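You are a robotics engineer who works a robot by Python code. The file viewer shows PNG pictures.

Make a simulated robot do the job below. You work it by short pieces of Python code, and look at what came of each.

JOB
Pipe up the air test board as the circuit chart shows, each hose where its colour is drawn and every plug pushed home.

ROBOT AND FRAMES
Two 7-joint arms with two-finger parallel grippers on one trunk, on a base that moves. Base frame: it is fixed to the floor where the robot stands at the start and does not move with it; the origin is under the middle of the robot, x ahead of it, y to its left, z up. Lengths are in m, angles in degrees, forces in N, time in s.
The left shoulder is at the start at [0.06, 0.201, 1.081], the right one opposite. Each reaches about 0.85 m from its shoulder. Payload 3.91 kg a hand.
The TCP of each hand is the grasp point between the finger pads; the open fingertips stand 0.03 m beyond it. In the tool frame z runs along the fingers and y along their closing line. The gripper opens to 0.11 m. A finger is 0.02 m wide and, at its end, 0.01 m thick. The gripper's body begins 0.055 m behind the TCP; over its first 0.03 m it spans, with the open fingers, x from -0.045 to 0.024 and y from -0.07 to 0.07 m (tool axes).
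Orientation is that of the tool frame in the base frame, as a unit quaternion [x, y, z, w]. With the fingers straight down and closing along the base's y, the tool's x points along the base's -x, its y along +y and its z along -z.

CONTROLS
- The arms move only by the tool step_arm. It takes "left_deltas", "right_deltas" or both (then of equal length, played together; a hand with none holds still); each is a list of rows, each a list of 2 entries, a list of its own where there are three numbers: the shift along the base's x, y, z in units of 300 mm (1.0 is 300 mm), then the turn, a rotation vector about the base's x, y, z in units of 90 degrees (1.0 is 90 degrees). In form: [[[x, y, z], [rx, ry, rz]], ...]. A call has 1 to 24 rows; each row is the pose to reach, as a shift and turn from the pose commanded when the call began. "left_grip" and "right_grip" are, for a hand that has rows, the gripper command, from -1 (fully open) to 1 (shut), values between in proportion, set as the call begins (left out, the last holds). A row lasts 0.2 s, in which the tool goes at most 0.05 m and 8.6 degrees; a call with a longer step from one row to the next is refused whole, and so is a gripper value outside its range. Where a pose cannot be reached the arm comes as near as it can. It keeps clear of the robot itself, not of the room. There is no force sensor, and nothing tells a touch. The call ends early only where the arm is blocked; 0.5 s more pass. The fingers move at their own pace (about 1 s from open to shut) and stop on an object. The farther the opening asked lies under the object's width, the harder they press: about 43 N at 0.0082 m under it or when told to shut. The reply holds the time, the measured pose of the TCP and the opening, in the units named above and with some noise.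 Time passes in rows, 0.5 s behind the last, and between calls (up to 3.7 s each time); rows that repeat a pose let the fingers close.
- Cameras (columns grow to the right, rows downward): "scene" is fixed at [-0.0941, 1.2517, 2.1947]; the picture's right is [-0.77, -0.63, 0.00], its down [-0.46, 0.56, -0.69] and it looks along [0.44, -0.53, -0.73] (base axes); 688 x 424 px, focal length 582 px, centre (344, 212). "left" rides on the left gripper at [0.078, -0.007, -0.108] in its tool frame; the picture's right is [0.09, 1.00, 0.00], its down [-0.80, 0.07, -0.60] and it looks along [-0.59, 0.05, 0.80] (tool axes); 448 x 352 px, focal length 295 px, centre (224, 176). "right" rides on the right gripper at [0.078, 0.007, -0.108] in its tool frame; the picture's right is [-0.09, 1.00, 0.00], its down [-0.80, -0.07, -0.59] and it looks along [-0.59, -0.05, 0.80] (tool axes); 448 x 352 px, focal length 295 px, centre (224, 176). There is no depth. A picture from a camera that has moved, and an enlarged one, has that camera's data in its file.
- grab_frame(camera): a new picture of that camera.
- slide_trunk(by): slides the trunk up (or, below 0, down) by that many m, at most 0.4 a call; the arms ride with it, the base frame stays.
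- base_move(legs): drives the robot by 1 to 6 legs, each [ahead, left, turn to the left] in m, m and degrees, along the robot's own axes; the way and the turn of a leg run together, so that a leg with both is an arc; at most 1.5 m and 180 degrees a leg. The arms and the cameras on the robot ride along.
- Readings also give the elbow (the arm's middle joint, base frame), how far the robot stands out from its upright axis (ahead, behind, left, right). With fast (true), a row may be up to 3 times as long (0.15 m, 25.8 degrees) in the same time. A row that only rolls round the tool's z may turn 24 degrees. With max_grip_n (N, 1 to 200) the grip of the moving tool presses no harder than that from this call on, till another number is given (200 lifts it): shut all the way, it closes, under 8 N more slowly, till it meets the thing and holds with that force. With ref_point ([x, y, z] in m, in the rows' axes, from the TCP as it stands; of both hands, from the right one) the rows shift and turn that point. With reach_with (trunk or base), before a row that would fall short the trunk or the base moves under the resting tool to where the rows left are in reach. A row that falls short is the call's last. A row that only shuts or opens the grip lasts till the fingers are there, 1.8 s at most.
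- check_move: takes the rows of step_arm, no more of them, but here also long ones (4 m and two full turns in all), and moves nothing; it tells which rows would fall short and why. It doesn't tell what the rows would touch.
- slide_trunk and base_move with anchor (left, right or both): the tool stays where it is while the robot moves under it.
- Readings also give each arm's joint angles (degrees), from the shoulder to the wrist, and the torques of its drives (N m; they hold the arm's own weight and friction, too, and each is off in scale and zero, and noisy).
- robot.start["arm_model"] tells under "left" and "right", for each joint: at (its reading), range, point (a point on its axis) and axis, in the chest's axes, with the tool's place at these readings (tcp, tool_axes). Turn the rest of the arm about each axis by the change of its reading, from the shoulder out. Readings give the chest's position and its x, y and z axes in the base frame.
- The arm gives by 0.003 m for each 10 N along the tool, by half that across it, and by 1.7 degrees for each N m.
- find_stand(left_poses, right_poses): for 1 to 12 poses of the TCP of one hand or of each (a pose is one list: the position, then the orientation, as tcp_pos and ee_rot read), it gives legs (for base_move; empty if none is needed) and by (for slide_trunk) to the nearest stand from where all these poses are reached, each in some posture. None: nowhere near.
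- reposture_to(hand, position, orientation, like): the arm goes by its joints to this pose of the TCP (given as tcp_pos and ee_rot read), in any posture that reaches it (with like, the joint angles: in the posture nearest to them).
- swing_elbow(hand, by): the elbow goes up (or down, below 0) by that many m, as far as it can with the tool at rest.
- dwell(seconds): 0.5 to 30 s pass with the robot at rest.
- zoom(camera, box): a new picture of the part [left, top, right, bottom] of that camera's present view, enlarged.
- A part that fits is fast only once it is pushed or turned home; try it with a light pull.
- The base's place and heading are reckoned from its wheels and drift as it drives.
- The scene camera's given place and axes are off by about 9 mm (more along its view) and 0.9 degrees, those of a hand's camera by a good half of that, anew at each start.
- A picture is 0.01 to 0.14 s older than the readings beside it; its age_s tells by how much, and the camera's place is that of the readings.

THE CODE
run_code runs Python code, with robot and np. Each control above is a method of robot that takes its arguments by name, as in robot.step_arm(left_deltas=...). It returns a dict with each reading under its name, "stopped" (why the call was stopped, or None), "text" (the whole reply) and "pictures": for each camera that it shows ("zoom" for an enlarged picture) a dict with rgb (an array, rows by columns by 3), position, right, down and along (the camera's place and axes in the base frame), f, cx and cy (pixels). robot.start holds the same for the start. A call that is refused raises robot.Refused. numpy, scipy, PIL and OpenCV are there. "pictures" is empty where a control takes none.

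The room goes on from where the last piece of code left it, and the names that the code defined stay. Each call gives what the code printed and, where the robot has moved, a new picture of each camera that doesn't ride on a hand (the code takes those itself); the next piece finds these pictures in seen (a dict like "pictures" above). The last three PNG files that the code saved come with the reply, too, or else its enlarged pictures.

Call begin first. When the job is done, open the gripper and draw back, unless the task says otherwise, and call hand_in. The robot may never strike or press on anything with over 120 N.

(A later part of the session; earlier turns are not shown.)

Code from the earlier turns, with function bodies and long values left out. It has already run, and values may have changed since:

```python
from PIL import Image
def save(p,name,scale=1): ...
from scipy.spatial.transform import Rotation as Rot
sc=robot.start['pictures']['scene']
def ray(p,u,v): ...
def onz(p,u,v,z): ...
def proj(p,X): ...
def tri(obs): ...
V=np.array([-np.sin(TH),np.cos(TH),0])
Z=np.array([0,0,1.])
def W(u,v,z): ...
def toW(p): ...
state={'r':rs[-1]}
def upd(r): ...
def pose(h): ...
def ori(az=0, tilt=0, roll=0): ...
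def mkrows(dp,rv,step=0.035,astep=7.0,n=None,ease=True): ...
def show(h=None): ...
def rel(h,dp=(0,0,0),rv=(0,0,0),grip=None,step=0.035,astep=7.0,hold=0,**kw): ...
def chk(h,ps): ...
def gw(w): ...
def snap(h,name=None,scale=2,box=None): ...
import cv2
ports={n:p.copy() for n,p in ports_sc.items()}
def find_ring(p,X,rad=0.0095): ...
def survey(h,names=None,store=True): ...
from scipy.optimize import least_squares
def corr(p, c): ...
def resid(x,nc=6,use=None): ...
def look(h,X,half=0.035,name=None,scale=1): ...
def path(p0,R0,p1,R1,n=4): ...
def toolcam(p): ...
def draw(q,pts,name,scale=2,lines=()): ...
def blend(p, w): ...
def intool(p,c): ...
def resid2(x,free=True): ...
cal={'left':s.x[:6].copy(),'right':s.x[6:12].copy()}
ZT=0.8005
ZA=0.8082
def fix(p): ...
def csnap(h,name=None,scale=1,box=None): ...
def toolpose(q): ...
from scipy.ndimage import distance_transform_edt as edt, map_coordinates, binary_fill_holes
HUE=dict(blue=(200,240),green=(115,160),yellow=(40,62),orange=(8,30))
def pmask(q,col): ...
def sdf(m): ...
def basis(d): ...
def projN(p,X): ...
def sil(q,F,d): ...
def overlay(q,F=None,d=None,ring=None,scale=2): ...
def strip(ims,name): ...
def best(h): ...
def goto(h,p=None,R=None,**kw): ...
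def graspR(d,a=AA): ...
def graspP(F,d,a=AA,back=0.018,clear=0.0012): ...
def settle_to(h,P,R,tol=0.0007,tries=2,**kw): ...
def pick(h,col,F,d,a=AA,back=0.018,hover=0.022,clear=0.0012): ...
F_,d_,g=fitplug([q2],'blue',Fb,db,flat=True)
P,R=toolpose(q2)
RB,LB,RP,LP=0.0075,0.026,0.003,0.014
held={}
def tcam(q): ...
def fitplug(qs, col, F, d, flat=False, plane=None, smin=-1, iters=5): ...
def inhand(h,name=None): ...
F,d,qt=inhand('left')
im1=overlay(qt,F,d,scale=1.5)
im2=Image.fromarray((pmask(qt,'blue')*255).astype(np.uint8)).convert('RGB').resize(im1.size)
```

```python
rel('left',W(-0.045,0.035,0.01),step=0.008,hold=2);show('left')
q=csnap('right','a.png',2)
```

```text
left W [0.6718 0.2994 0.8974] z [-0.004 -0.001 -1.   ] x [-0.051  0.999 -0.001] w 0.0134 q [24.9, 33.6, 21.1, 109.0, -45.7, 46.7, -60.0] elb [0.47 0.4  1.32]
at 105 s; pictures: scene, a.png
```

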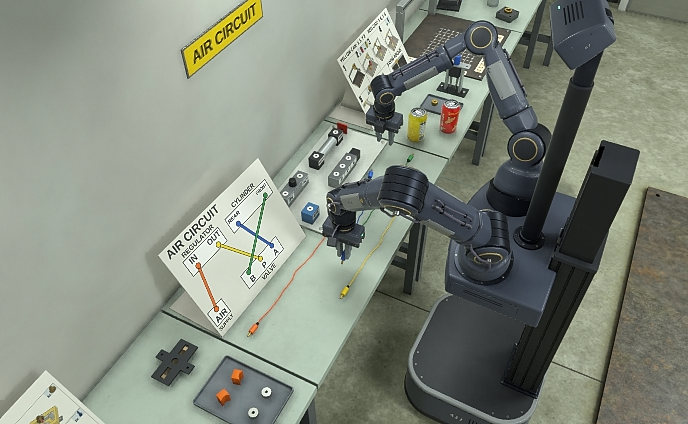

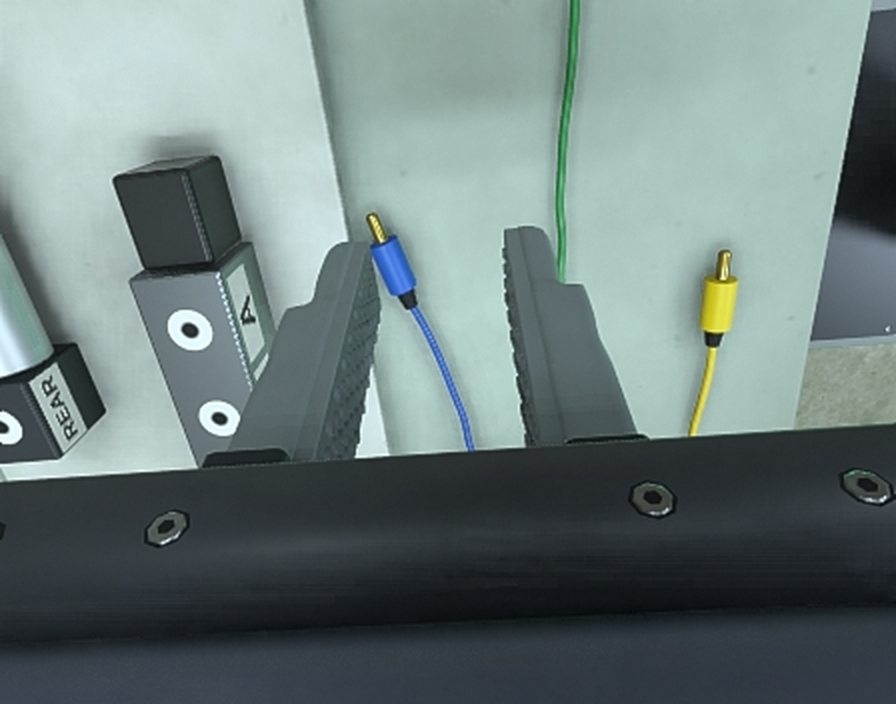

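```python
rel('left',W(-0.02,0.025,0.0),step=0.008,hold=2);show('left')
def findplug(q,col,near,rad=0.06):
    # rough pose of a plug lying on the table, from the thickest blob of its colour near a point
    m=pmask(q,col);dt=edt(m);ys,xs=np.nonzero(dt>0)
    P=np.array([onz(q,x+.5,y+.5,ZA) for x,y in zip(xs,ys)]);ok=np.linalg.norm(P[:,:2]-np.array(near)[:2],axis=1)<rad
    k=np.linalg.norm(P-q['position'],axis=1)/q['f'];th=dt[ys,xs]*k
    core=ok&(th>0.0052);C=P[core].mean(0);u,s_,vt=np.linalg.svd(P[core]-C,full_matrices=False);return C,vt[0]
q=csnap('right','a.png',2)
C,d=findplug(q,'blue',W(0.77,-0.09,ZA));d=d*np.sign(d@-V);print(toW(C),toW(d))
q=look('right',C,0.04);F2,d2,g=fitplug([q],'blue',C+0.013*d,d,flat=True);print(toW(F2).round(4),toW(d2).round(3),g)
overlay(q,F2,d2,scale=1).save('b.png')
P,R=graspP(F2,d2);print(toW(P),chk('right',[(P+0.07*Z,R),(P,R)]))
for y in (-0.07,0.07): print('body corners',[toW(P+R.apply([x,y,z])).round(3) for x,z in [(-0.045,-0.055),(0.024,-0.055),(-0.045,-0.085)]])
```

```text
left W [0.6536 0.326  0.8969] z [-0.006  0.    -1.   ] x [-0.051  0.999  0.001] w 0.0134 q [29.2, 30.5, 20.7, 111.8, -45.2, 44.9, -64.0] elb [0.45 0.41 1.33]
[ 0.77110292 -0.07472061  0.8082    ] [ 3.17776642e-01 -9.48165600e-01 -3.27432054e-27]
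[ 0.7754 -0.0874  0.8082] [ 0.318 -0.948 -0.   ] 0.9736842105263158
[ 0.76445722 -0.05482039  0.82845124] every row is in reach
body corners [array([0.808, 0.035, 0.829]), array([ 0.822, -0.007,  0.882]), array([0.801, 0.057, 0.849])]
body corners [array([ 0.676, -0.01 ,  0.829]), array([ 0.69 , -0.052,  0.882]), array([0.668, 0.012, 0.849])]
at 106 s; pictures: scene, a.png, b.png
```

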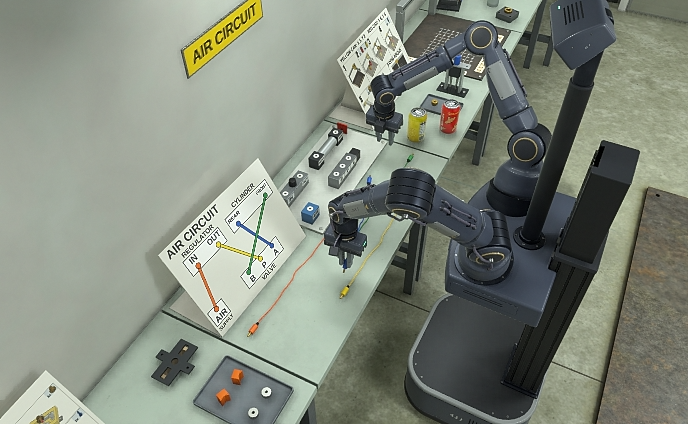

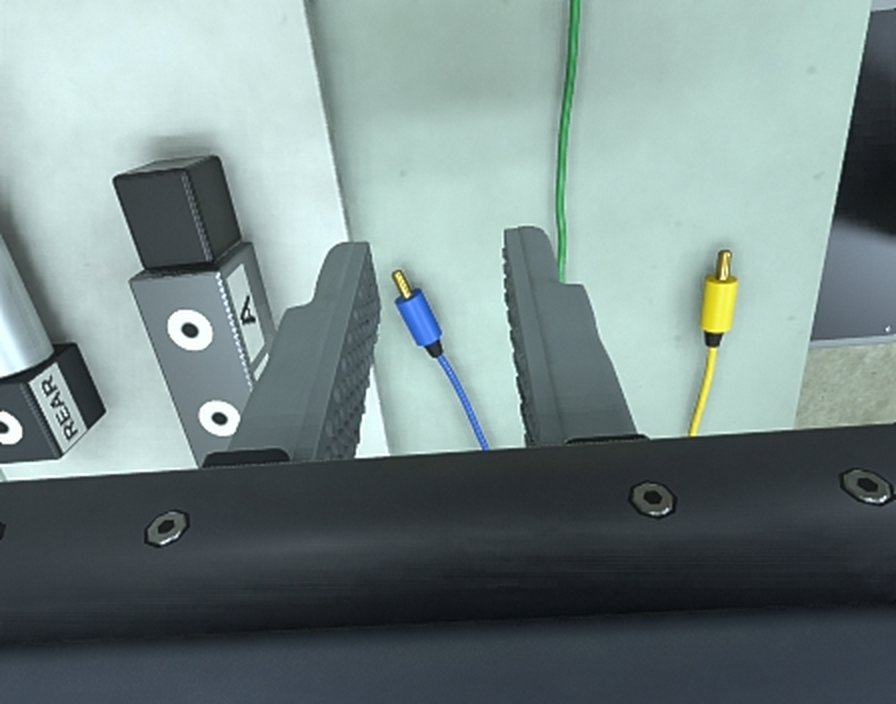

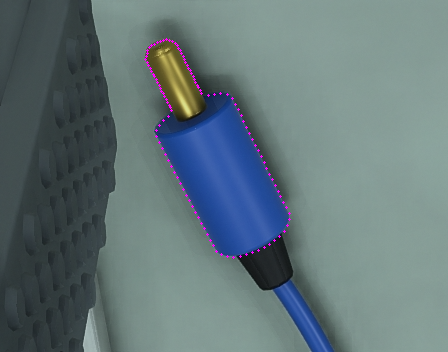

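```python
goto('right',P+0.07*Z,R,grip=gw(0.026),astep=5,hold=1);show('right')
F2,d2,q=pick('right','blue',F2,d2);show('right')
def pregrip(h,col,F,d):
    q2=look(h,F-0.005*d,0.04)
    F_,d_,g=fitplug([q2],col,F,d,flat=True);P,R=toolpose(q2)
    held[h]=dict(F=R.inv().apply(F_-P),d=R.inv().apply(d_),col=col);print('in tool',held[h]['F'].round(4),held[h]['d'].round(3),round(g,2))
    return overlay(q2,F_,d_,scale=1.5)
strip([overlay(q,F2,d2,scale=1.5),pregrip('right','blue',F2,d2)],'a.png')
```

```text
right W [ 0.7647 -0.0547  0.8979] z [ 0.244 -0.729 -0.64 ] x [ 0.203 -0.606  0.769] w 0.0255 q [-23.5, 67.7, 8.7, 81.5, -73.9, 84.6, -35.5] elb [ 0.58 -0.1   1.24]
refit [ 0.7764 -0.0864  0.8082] [ 0.319 -0.948  0.   ] 0.8
err [ 0.3 -0.9  0. ] [ 0.01  0.05 -0.05]
right W [ 0.7656 -0.0554  0.8284] z [ 0.243 -0.726 -0.643] x [ 0.206 -0.61   0.766] w 0.0255 q [-21.8, 76.8, 7.1, 78.1, -76.9, 80.7, -31.0] elb [ 0.6  -0.08  1.19]
in tool [ 0.0061 -0.0002  0.0389] [0.643 0.001 0.766] 0.77
at 112 s; pictures: scene, a.png
```

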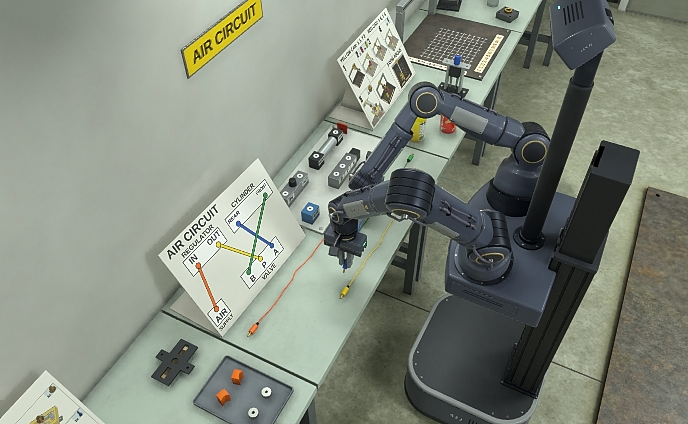

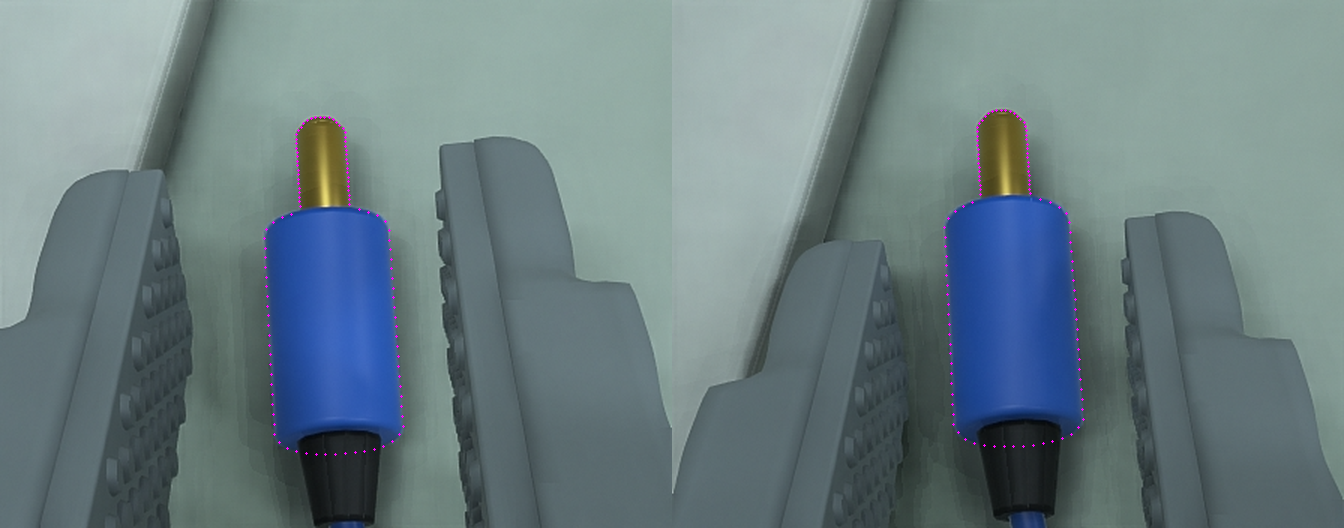

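```python
def plugR(h,az,lean=0):
    d=held[h]['d'];a=np.degrees(np.arctan2(d[0],d[2]));R=ori(az,a)
    dw=R.apply(d);ax=np.cross(dw,-Z);R=Rot.from_rotvec(ax)*R
    return Rot.from_rotvec(R.apply([0,1,0])*np.radians(lean))*R
def plugpose(h,F,az,lean=0):
    R=plugR(h,az,lean);return np.array(F)-R.apply(held[h]['F']),R
def face(h):
    P,R=best(h);return P+R.apply(held[h]['F']),R.apply(held[h]['d'])
def rowsfor(tg,step=0.025,astep=5.5):
    cur={h:best(h) for h in tg};n=1;info={}
    for h,(P,R) in tg.items():
        P0,R0=cur[h];ref=held[h]['F'] if held.get(h) else np.zeros(3)
        rv=(R*R0.inv()).as_rotvec();A=P0+R0.apply(ref);B=P+R.apply(ref);info[h]=(P0,R0,rv,A,B,ref)
        n=max(n,int(np.ceil(max(np.linalg.norm(B-A)/step,np.degrees(np.linalg.norm(rv))/astep))))
    seq={}
    for h,(P0,R0,rv,A,B,ref) in info.items():
        seq[h]=[(P0,R0)]
        for i in range(1,n+1):
            Ri=Rot.from_rotvec(rv*i/n)*R0;seq[h].append((A+(B-A)*i/n-Ri.apply(ref),Ri))
    return seq,n
def torows(sq):
    P0,R0=sq[0];return [[list(map(float,(P-P0)/0.3)),list(map(float,(R*R0.inv()).as_rotvec()/(np.pi/2)))] for P,R in sq[1:]]
def move2(tg,step=0.025,astep=5.5,hold=1,check=True,grips={}):
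    seq,n=rowsfor(tg,step,astep)
    if check:
        idx=sorted(set([0]+list(np.linspace(1,n,min(n,12)).round().astype(int))))
        t=robot.check_move(**{h+'_deltas':torows([seq[h][i] for i in idx]) for h in seq})['text']
        if 'short' in t: print('NOT MOVED:',t);return False
    for i in range(0,n,22):
        a={h+'_deltas':torows(seq[h][i:i+23]) for h in seq}
        if i+22>=n:
            for k in a: a[k]=a[k]+[a[k][-1]]*hold
        for h in grips: a[h+'_grip']=grips[h]
        r=upd(robot.step_arm(**a))
        if r['stopped']: print('STOPPED',r['stopped']);return False
    return True
rel('right',grip=gw(0.017),hold=1)
rel('right',grip=1,hold=3);show('right')
rel('right',W(-0.003,0.008,0.04),step=0.012)
F,d,qt=inhand('right');held['right'].update(F=F,d=d)
print(toW(plugR('right',90,-40).apply([0,0,1])),toW(plugR('right',90,40).apply([0,0,1])))
print(toW(face('left')[0]),toW(face('right')[0]))
```

```text
right W [ 0.764  -0.0542  0.8271] z [ 0.247 -0.726 -0.642] x [ 0.201 -0.61   0.767] w 0.0134 q [-21.8, 76.7, 7.1, 78.5, -77.1, 80.5, -30.4] elb [ 0.6  -0.08  1.19]
in hand [ 0.0065 -0.0001  0.0393] [0.643 0.019 0.766] ang 40.0 0.69
[ 0.00331868  0.98491519 -0.17300594] [ 1.91789363e-02  6.19791578e-04 -9.99815875e-01]
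[0.65290569 0.33374595 0.85699345] [ 0.77224448 -0.07950604  0.84853173]
at 115 s; pictures: scene, 324_zoom.png
```

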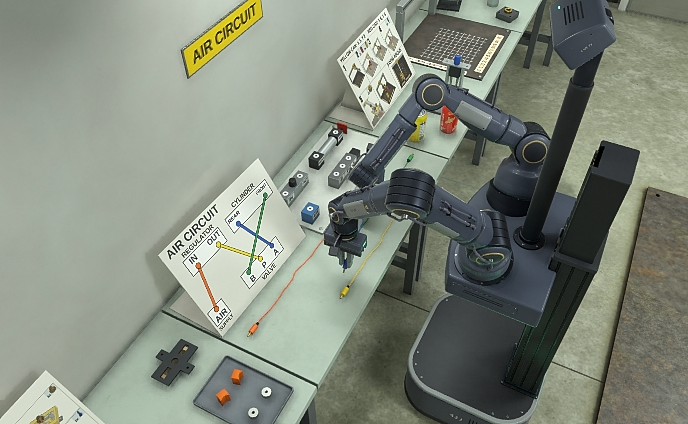

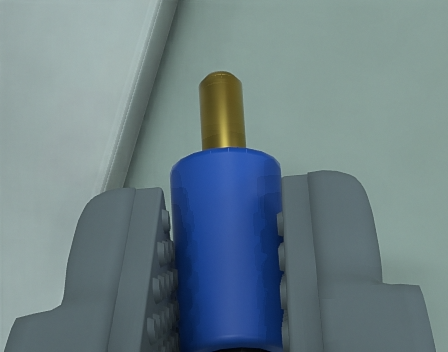

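```python
def tidy(h):
    held[h]['d'][1]=0;held[h]['d']/=np.linalg.norm(held[h]['d'])
tidy('left');tidy('right')
ok=move2({'right':plugpose('right',W(0.76,-0.07,0.90),100,40),'left':plugpose('left',W(0.68,0.28,0.89),-80,40)});show()
if ok: ok=move2({'right':plugpose('right',W(0.76,-0.11,0.93),60,0),'left':plugpose('left',W(0.78,0.14,0.93),-60,0)});show()
csnap('scene','b.png',2,box=[270,100,440,270]);csnap('right','a.png',2);csnap('left','c.png',2);
```

```text
left W [0.6805 0.2735 0.9318] z [ 0.003 -0.003 -1.   ] x [-0.176  0.984 -0.003] w 0.0134 q [19.9, 30.9, 22.0, 107.6, -41.5, 51.0, -51.8] elb [0.46 0.39 1.33]
right W [ 0.7595 -0.0642  0.9389] z [ 0.     0.006 -1.   ] x [ 0.171 -0.985 -0.006] w 0.0134 q [5.4, 50.3, 31.6, 86.4, -48.3, 65.0, -54.6] elb [ 0.56 -0.27  1.28]
left W [0.7706 0.1569 0.9661] z [ 0.321 -0.558 -0.766] x [-0.383  0.663 -0.643] w 0.0134 q [31.4, 40.3, 39.1, 102.6, -17.6, 26.0, -52.5] elb [0.49 0.43 1.28]
right W [ 0.7488 -0.1279  0.9643] z [ 0.318  0.562 -0.764] x [-0.375 -0.665 -0.645] w 0.0134 q [42.8, 39.8, 47.4, 106.3, -22.9, 28.0, -52.5] elb [ 0.46 -0.4   1.27]
at 122 s; pictures: scene, b.png, a.png, c.png
```

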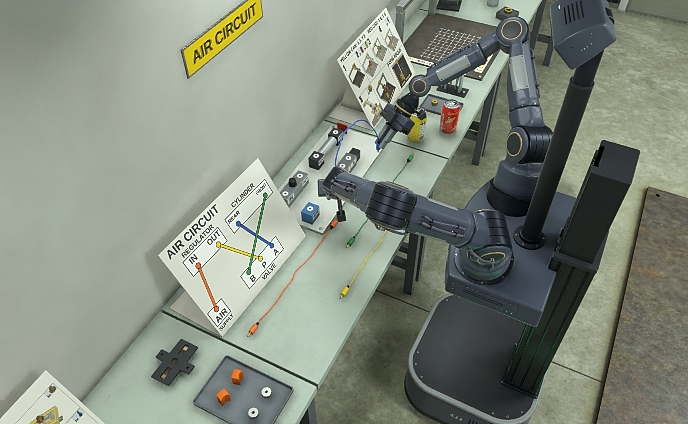

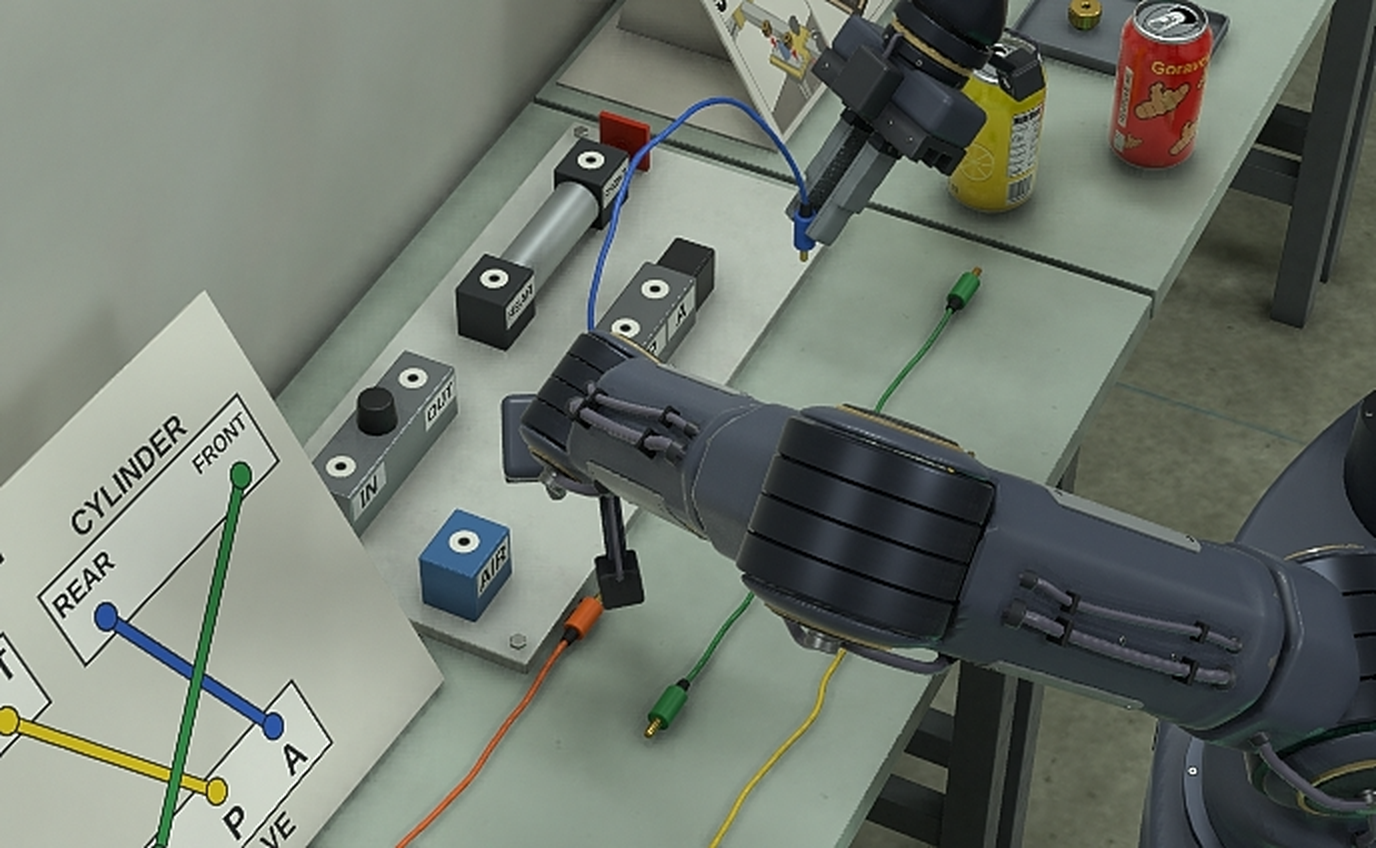

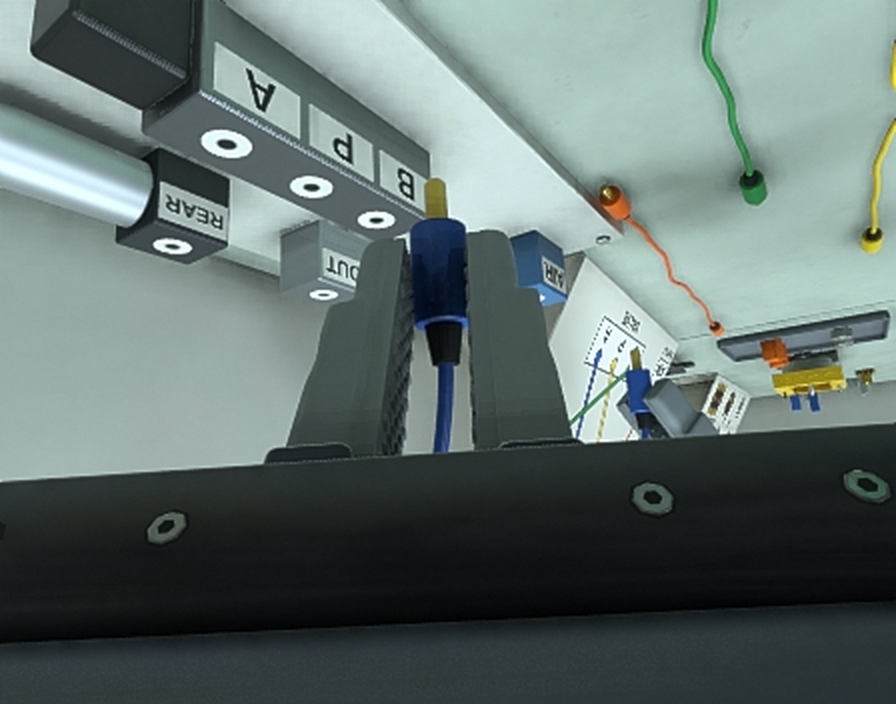

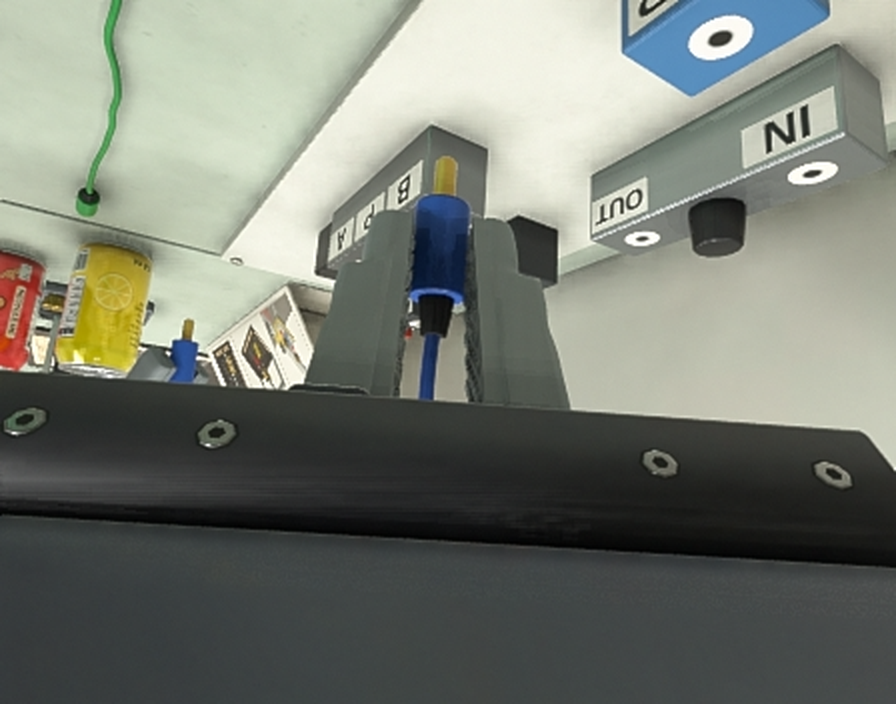

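```python
print('cans',toW(onz(sc,416,136,ZT)).round(3),toW(onz(sc,448,128,ZT)).round(3))
ok=move2({'right':plugpose('right',W(0.80,-0.15,0.93),58,0),'left':plugpose('left',ports['REAR']+0.06*Z,-45,0)})
if ok: ok=move2({'left':plugpose('left',ports['REAR']+0.028*Z,-45,0)},step=0.012)
show()
def rmask(q):
    im=cv2.GaussianBlur(np.asarray(q['rgb']).astype(np.float32),(0,0),0.6);return im.min(2)
def fitring(q,X,iters=3):
    # shift of the ring across the view, in the picture's rays
    g=rmask(q);t=np.linspace(0,2*np.pi,90,endpoint=False);c=np.stack([np.cos(t),np.sin(t),0*t],1)
    k=(X-q['position'])@q['along']/q['f']
    gs=cv2.GaussianBlur(g,(0,0),0.8)
    def samp(uv): return map_coordinates(gs,[uv[...,1]-.5,uv[...,0]-.5],order=1,mode='nearest')
    i1=projN(q,X+0.0085*c);o1=projN(q,X+0.0105*c);i2=projN(q,X+0.006*c);hole=projN(q,X+0.002*c[::6])
    rng=np.arange(-int(0.005/k),int(0.005/k)+1);sh=np.stack(np.meshgrid(rng,rng),-1).reshape(-1,1,2)
    score=(samp(i1+sh)+samp(i2+sh)).mean(1)/2-samp(o1+sh).mean(1)*0.8-0.2*samp(hole+sh).mean(1)
    s0=sh[np.argmax(score),0].astype(float)
    white=np.percentile(samp(projN(q,X+0.007*c)+s0),75);out=np.median(samp(projN(q,X+0.0115*c)+s0))
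    D=sdf(cv2.resize(g,None,fx=3,fy=3,interpolation=cv2.INTER_CUBIC)>(white+out)/2)/3
    e=projN(q,X+RR*c);good=(samp(projN(q,X+0.0075*c)+s0)>out+0.7*(white-out))&(samp(projN(q,X+0.0115*c)+s0)<out+0.35*(white-out))
    r=least_squares(lambda s:map_coordinates(D,[(e[good,1]+s[1])*3-.5,(e[good,0]+s[0])*3-.5],order=1,mode='nearest'),s0,loss='cauchy',f_scale=0.7,diff_step=1e-3,x_scale=1)
    q2=dict(q);q2['position']=q['position']-(np.array(q['right'])*r.x[0]+np.array(q['down'])*r.x[1])*k
    return q2,(r.x*k*1000).round(2),round(float(good.mean()),2),round(float(np.mean(np.abs(r.fun))*k*1000),2)
RR=0.0095
def align(h,port,views=('left','right'),name='a.png',ring=True,half=0.03):
    X=ports[port];F,d=face(h);qs=[]
    for v in views:
        q=look(v,(X+F)/2+0.008*Z,half)
        if ring:
            q,sh,gd,e=fitring(q,X);print(v,'ring shift',sh,gd,e)
        qs.append(q)
    F2,d2,g=fitplug(qs,held[h]['col'],F,d,smin=-0.024,iters=6)
    tip=F2+LP*d2
    print('face-port',(toW(F2-X)*1000).round(2),'tip-port',(toW(tip-X)*1000).round(2),'dir',toW(d2).round(3),'fit',round(g,2),'| model face',(toW(F-X)*1000).round(2),toW(d).round(3))
    if name: strip([overlay(q,F2,d2,X,scale=1.7) for q in qs],name)
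    return F2,d2,qs
Fm,dm,qs=align('left','REAR',half=0.04)
```

```text
cans [ 0.716 -0.404  0.8  ] [ 0.626 -0.505  0.8  ]
left W [ 0.9553 -0.041   0.9183] z [ 0.463 -0.455 -0.761] x [-0.538  0.538 -0.649] w 0.0134 q [-10.8, 73.1, 14.3, 50.6, -20.4, 28.3, -22.9] elb [0.62 0.21 1.19]
right W [ 0.79   -0.1669  0.9632] z [ 0.342  0.541 -0.769] x [-0.408 -0.651 -0.639] w 0.0134 q [43.7, 43.3, 46.9, 96.6, -22.6, 33.9, -55.4] elb [ 0.47 -0.41  1.26]
left ring shift [ 0.  -0.2] 1.0 0.08
right ring shift [-0.03  0.69] 1.0 0.04
face-port [ 1.67  0.62 26.23] tip-port [ 1.95  0.88 12.24] dir [ 0.02   0.018 -1.   ] fit 0.67 | model face [ 1.4   0.84 26.29] [ 0.007  0.    -1.   ]
at 126 s; pictures: scene, a.png
```

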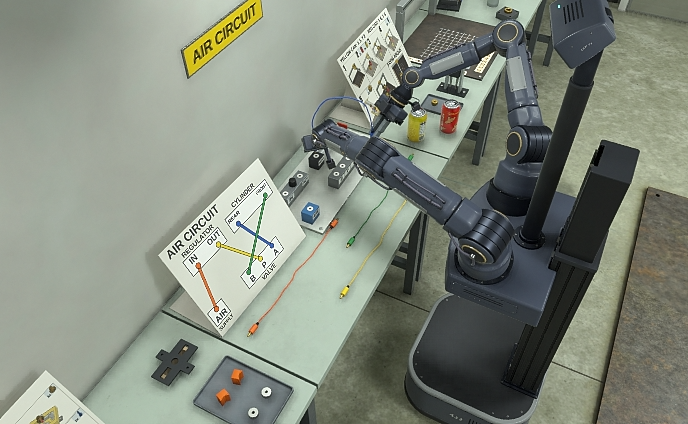

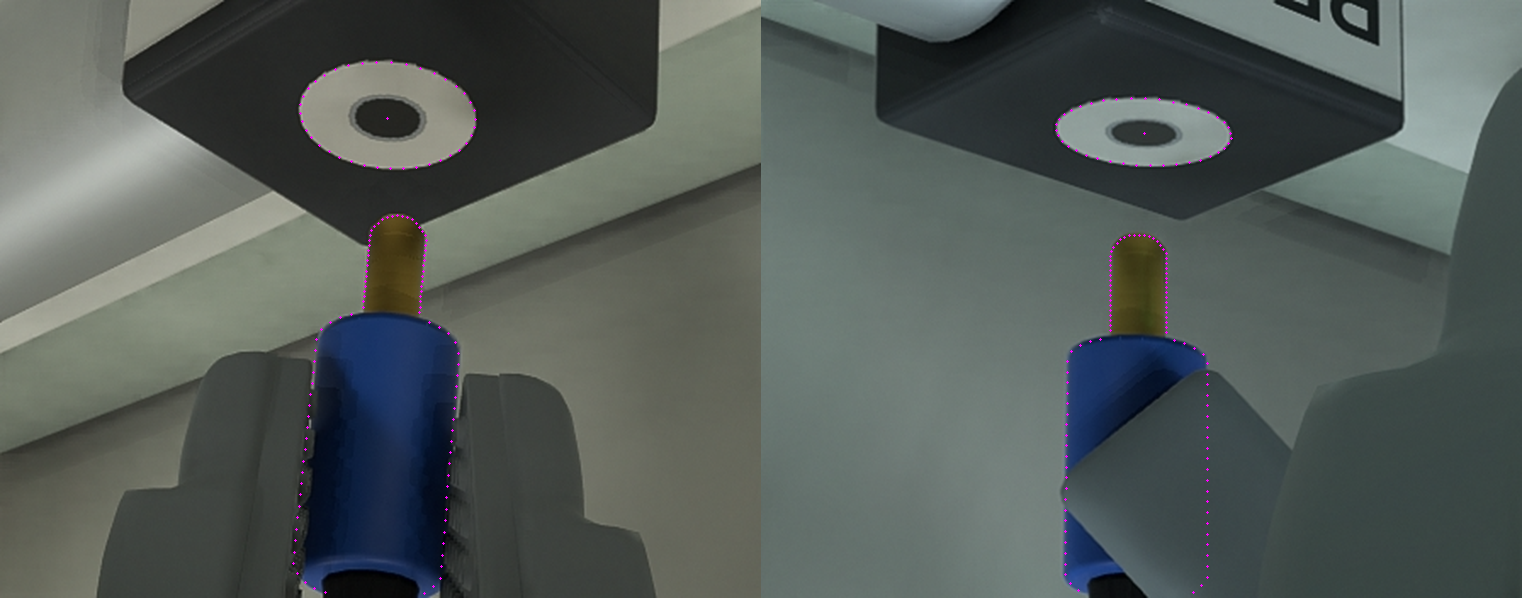

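```python
def pmask(q,col):
    im=cv2.GaussianBlur(np.asarray(q['rgb']).astype(np.float32)/255,(0,0),0.7)
    H,S,Vv=cv2.split(cv2.cvtColor(im,cv2.COLOR_RGB2HSV))
    lo,hi=HUE[col]
    m=((H>lo)&(H<hi)&(S>0.40)&(Vv>0.05))|((H>32)&(H<68)&(S>0.38)&(Vv>0.10))
    m=cv2.morphologyEx(m.astype(np.uint8),cv2.MORPH_CLOSE,np.ones((5,5),np.uint8))
    return binary_fill_holes(m)
def toward(h,port,Fm,dm,ztip):
    X=ports[port];tip=Fm+0.010*dm
    dp=np.r_[(X-tip)[:2],X[2]+ztip-(Fm+LP*dm)[2]]
    return rel(h,dp,step=0.004,hold=2)
toward('left','REAR',Fm,dm,0.003)
Fm,dm,qs=align('left','REAR',half=0.035)
Image.fromarray(np.hstack([pmask(q,'blue')*255 for q in qs]).astype(np.uint8)).save('b.png')
print(state['r']['left_joint torques'])
```

```text
left ring shift [-0.31 -0.6 ] 0.88 0.07
right ring shift [-0.12  0.61] 0.83 0.05
face-port [-0.69 -0.5  17.8 ] tip-port [-0.61 -0.37  3.8 ] dir [ 0.005  0.01  -1.   ] fit 0.67 | model face [-0.59 -1.27 16.8 ] [ 0.009  0.001 -1.   ]
[-7.38, -18.18, 2.78, -5.59, 0.1, -0.78, 0.02]
at 127 s; pictures: scene, a.png, b.png
```

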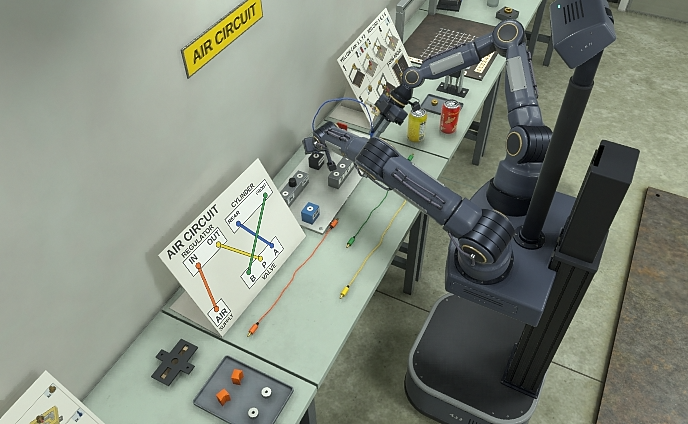

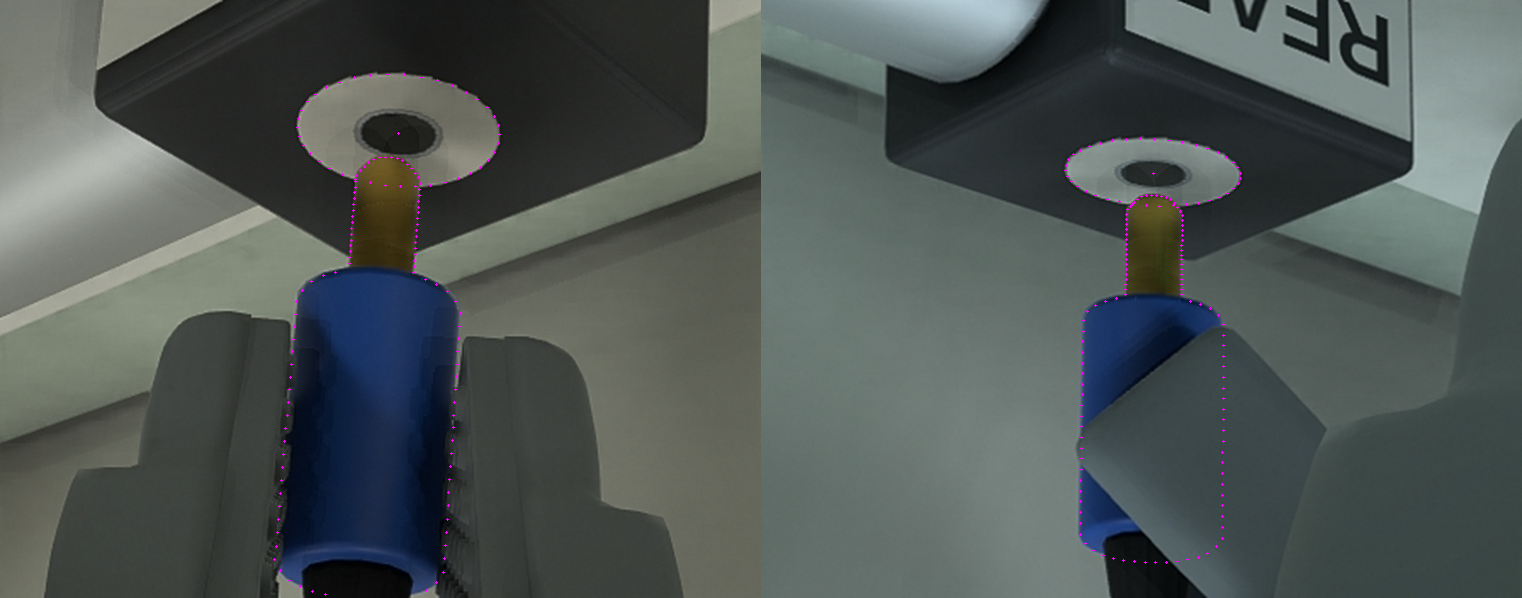

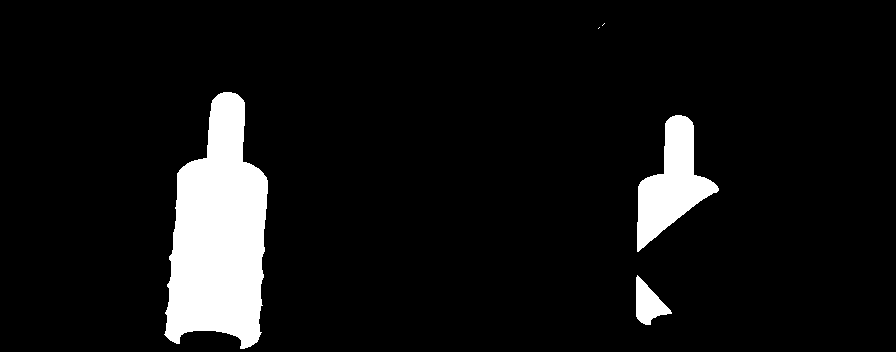

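```python
toward('left','REAR',Fm,dm,0.002)
Fm,dm,qs=align('left','REAR',half=0.035,name=None)
t0=np.array(state['r']['left_joint torques']);print(t0)
toward('left','REAR',Fm,dm,-0.005)
print(np.array(state['r']['left_joint torques'])-t0)
Fm,dm,qs=align('left','REAR',half=0.035)
```

```text
left ring shift [-0.91  1.05] 0.73 0.04
right ring shift [-0.12  0.6 ] 0.76 0.05
face-port [-0.53  0.27 15.37] tip-port [-0.42  0.44  1.38] dir [ 0.008  0.012 -1.   ] fit 0.64 | model face [-0.47 -1.12 16.04] [ 0.009  0.    -1.   ]
[ -7.16 -19.01   2.95  -5.43   0.12  -0.64   0.  ]
[ 0.79  2.33 -0.37  0.39 -0.07  0.23 -0.04]
left ring shift [-0.23  0.43] 0.67 0.04
right ring shift [-0.13  0.54] 0.7 0.06
face-port [-0.12 -0.16 12.82] tip-port [ 0.07 -0.04 -1.18] dir [ 0.014  0.009 -1.   ] fit 0.48 | model face [ 0.86 -1.46 10.19] [ 0.011 -0.001 -1.   ]
at 129 s; pictures: scene, a.png
```

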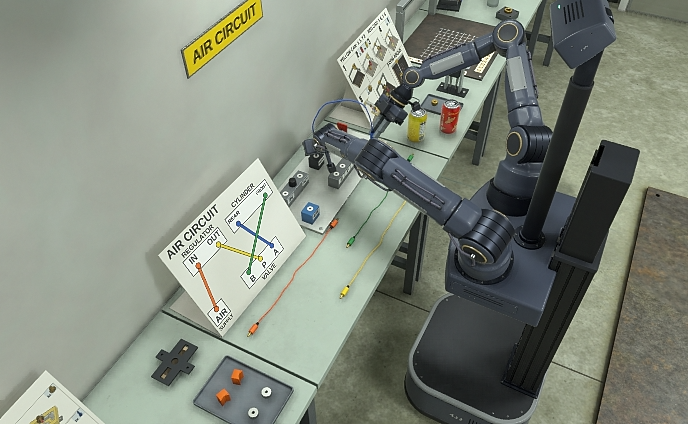

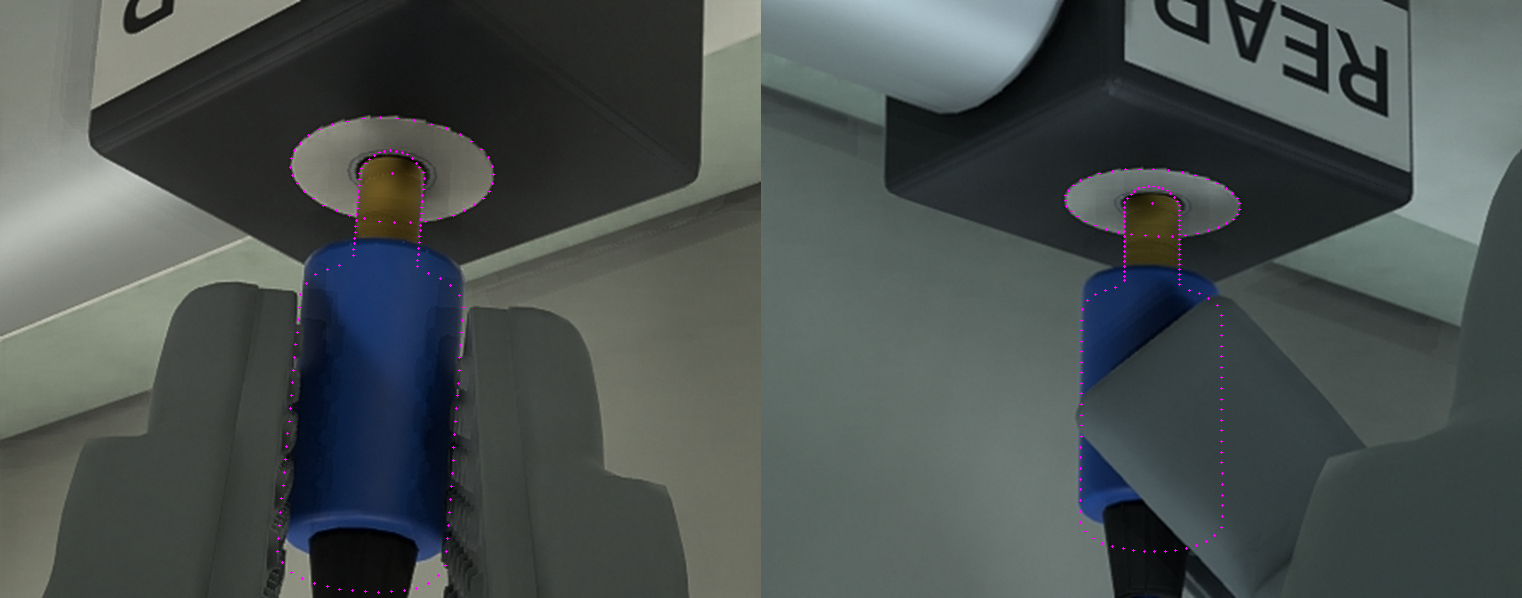

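```python
sil0=sil
ZCUT=[None]
def sil(q,F,d):
    L=sil0(q,F,d)
    if ZCUT[0] is not None:
        a,b=basis(d);L=L[(L[:,2]<1e-5)|((F[2]+L[:,2]*d[2])>ZCUT[0]+0.003)]
    return L
def gap(h,port,name='a.png',views=('left','right'),F0=None):
    ZCUT[0]=ports[port][2]
    try: out=align(h,port,views=views,name=name,half=0.032)
    finally: ZCUT[0]=None
    return out
def force(h,t0):
    m=robot.start['arm_model'][h];r=state['r'];q=np.radians(np.array(r[h+'_joint angles'])-m['at'])
    pts=np.array(m['point'],float);ax=np.array(m['axis'],float);tcp=np.array(m['tcp'],float)
    for i in range(7):
        Ri=Rot.from_rotvec(ax[i]/np.linalg.norm(ax[i])*q[i]);pts[i+1:]=pts[i]+Ri.apply(pts[i+1:]-pts[i]) if i<6 else pts[i+1:];
        if i<6: ax[i+1:]=Ri.apply(ax[i+1:])
        tcp=pts[i]+Ri.apply(tcp-pts[i])
    C=np.array(r['chest axes']).T;tcp=tcp+C.T@pose(h)[1].apply([0,0,0.04])
    J=np.array([np.cross(ax[i],tcp-pts[i]) for i in range(7)])
    w=np.array([1,1,1,1,2,2,2.])
    f=np.linalg.lstsq(J*w[:,None],-(np.array(r[h+'_joint torques'])-t0)*w,rcond=None)[0]
    return toW(C@f).round(1)
print(force('left',t0))
for dz in (0.005,0.004,0.003):
    rel('left',-dz*Z,step=0.003,hold=1);print('F',force('left',t0))
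    Fm,dm,qs=gap('left','REAR')
```

```text
[-2.   1.1  3.9]
F [-3.3  1.   5.8]
left ring shift [-0.94 -0.27] 0.63 0.07
right ring shift [-0.08  0.55] 0.66 0.07
face-port [-0.14 -0.14  6.21] tip-port [-0.12 -0.08 -7.79] dir [ 0.001  0.004 -1.   ] fit 0.51 | model face [-0.27 -1.32  5.93] [ 0.008 -0.002 -1.   ]
F [-3.5  0.7 10. ]
left ring shift [-0.53 -0.22] 0.66 0.06
right ring shift [0.04 0.24] 0.6 0.06
face-port [-0.08 -0.13  5.11] tip-port [ 0.06 -0.23 -8.89] dir [ 0.01  -0.007 -1.   ] fit 0.48 | model face [-0.15 -0.84  4.8 ] [ 0.011 -0.008 -1.   ]
F [-6.2  2.5 13.4]
left ring shift [-0.11 -0.22] 0.62 0.05
right ring shift [0.36 0.44] 0.71 0.06
face-port [-0.06 -0.18  4.18] tip-port [-0.01 -0.29 -9.82] dir [ 0.004 -0.007 -1.   ] fit 0.51 | model face [ 0.4  -0.77  3.75] [ 0.011 -0.007 -1.   ]
at 131 s; pictures: scene, a.png
```

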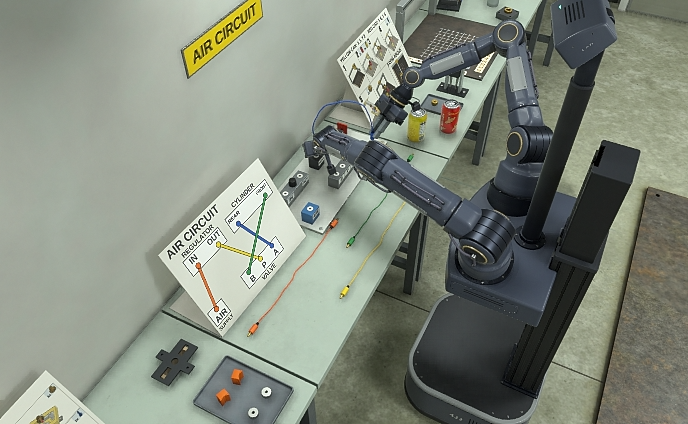

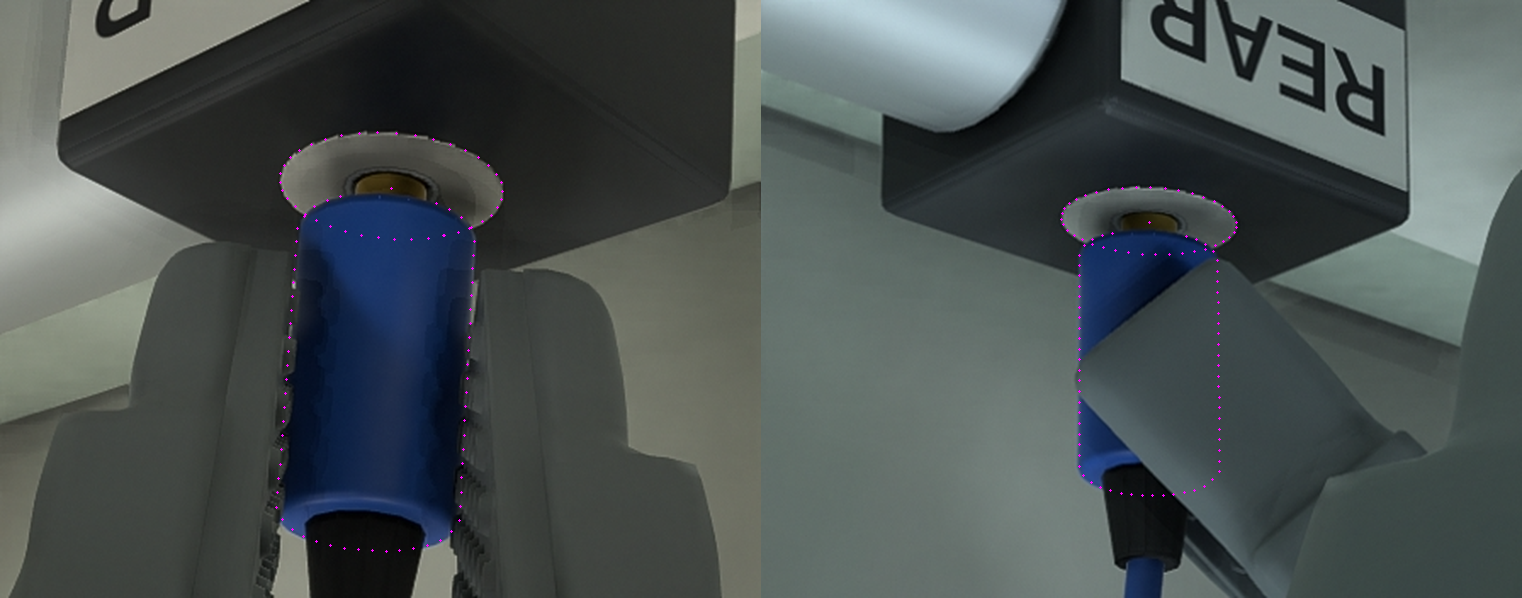

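```python
hdir=W(np.cos(np.radians(-45)),np.sin(np.radians(-45)),0)
pushed=np.zeros(3)
for i in range(3):
    dp=-0.003*Z-0.0008*hdir;pushed+=dp
    rel('left',dp,step=0.003,hold=1);f=force('left',t0);print('F',f)
    Fm,dm,qs=gap('left','REAR')
    if (Fm-ports['REAR'])[2]<0.0006 or f[2]>35: break
```

```text
F [-4.6  1.2 12.2]
left ring shift [-0.25 -0.48] 0.53 0.04
right ring shift [0.19 0.11] 0.51 0.08
face-port [ 0.2 -0.2  0.2] tip-port [  0.43  -0.33 -13.8 ] dir [ 0.017 -0.009 -1.   ] fit 0.55 | model face [ 0.08 -0.62 -0.62] [ 0.014 -0.009 -1.   ]
at 132 s; pictures: scene, a.png
```

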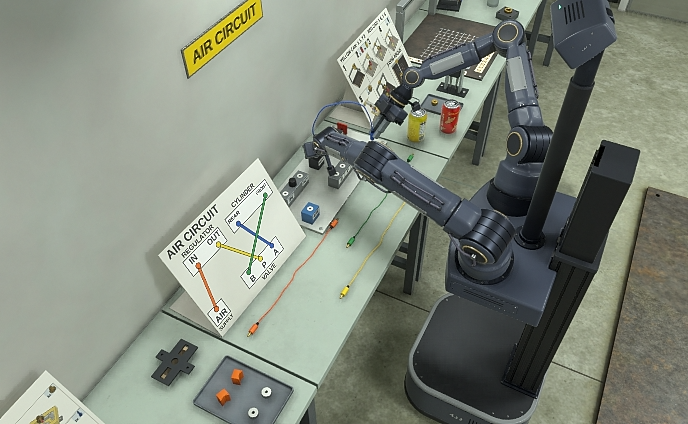

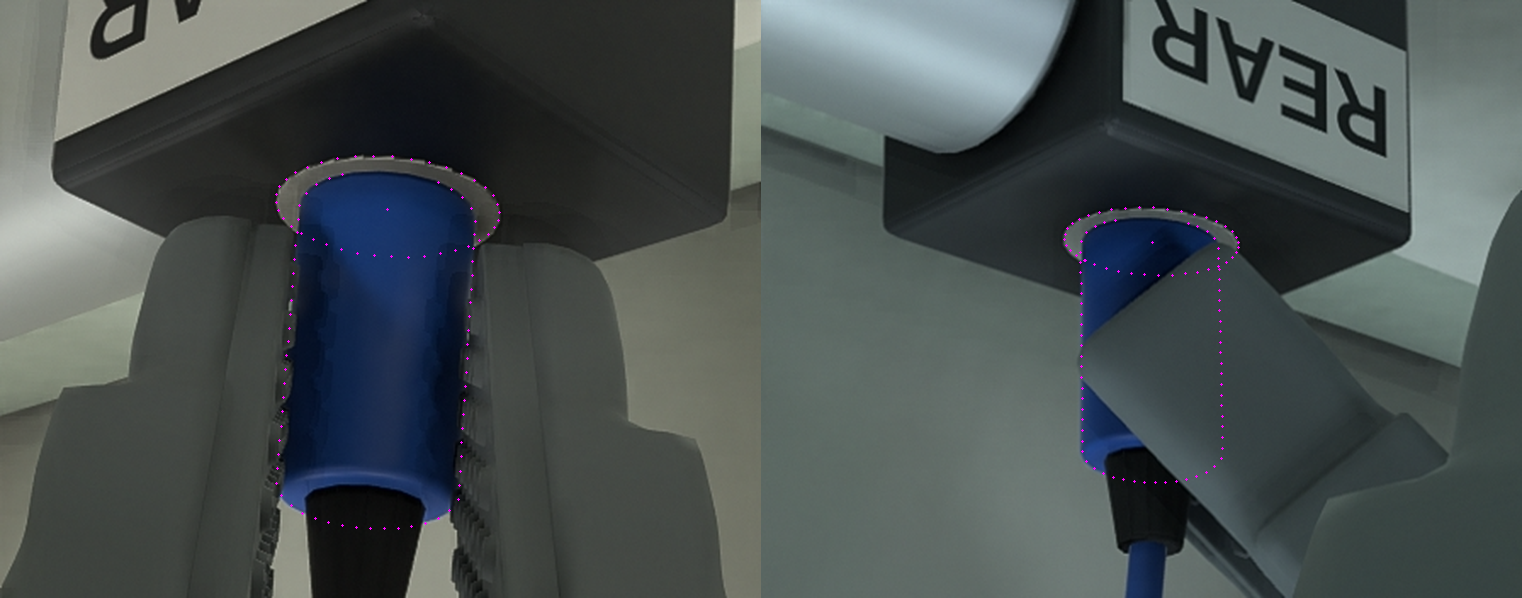

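```python
rel('left',-0.003*Z-0.0008*hdir,step=0.003,hold=1);print('F',force('left',t0));Fm,dm,qs=gap('left','REAR',name=None)
rel('left',0.009*Z+0.0016*hdir,step=0.003,hold=1);print('F',force('left',t0));Fm,dm,qs=gap('left','REAR',name=None)
rel('left',0.003*Z,step=0.003,hold=2);print('F',force('left',t0));Fm,dm,qs=gap('left','REAR')
```

```text
F [ 0.8 -0.5 14.2]
left ring shift [ 0.09 -0.68] 0.53 0.04
right ring shift [0.11 0.13] 0.51 0.09
face-port [ 0.02 -0.16  0.25] tip-port [  0.16  -0.38 -13.75] dir [ 0.01  -0.016 -1.   ] fit 0.55 | model face [ 0.08 -0.22 -0.72] [ 0.022 -0.012 -1.   ]
F [0.1 0.7 2.8]
left ring shift [ 0.34 -0.49] 0.54 0.04
right ring shift [0.1  0.18] 0.51 0.08
face-port [ 0.02 -0.24  0.22] tip-port [ -0.07  -0.36 -13.78] dir [-0.006 -0.008 -1.   ] fit 0.51 | model face [ 0.37 -0.16 -0.59] [ 0.009 -0.004 -1.   ]
F [ 0.4  1.4 -2.6]
left ring shift [-0.06 -0.78] 0.53 0.04
right ring shift [0.02 0.71] 0.52 0.07
face-port [ 0.23 -0.21  0.2 ] tip-port [  0.4   -0.13 -13.8 ] dir [ 0.012  0.005 -1.   ] fit 0.54 | model face [-0.2  -0.18 -0.62] [ 0.006  0.003 -1.   ]
at 134 s; pictures: scene, a.png
```

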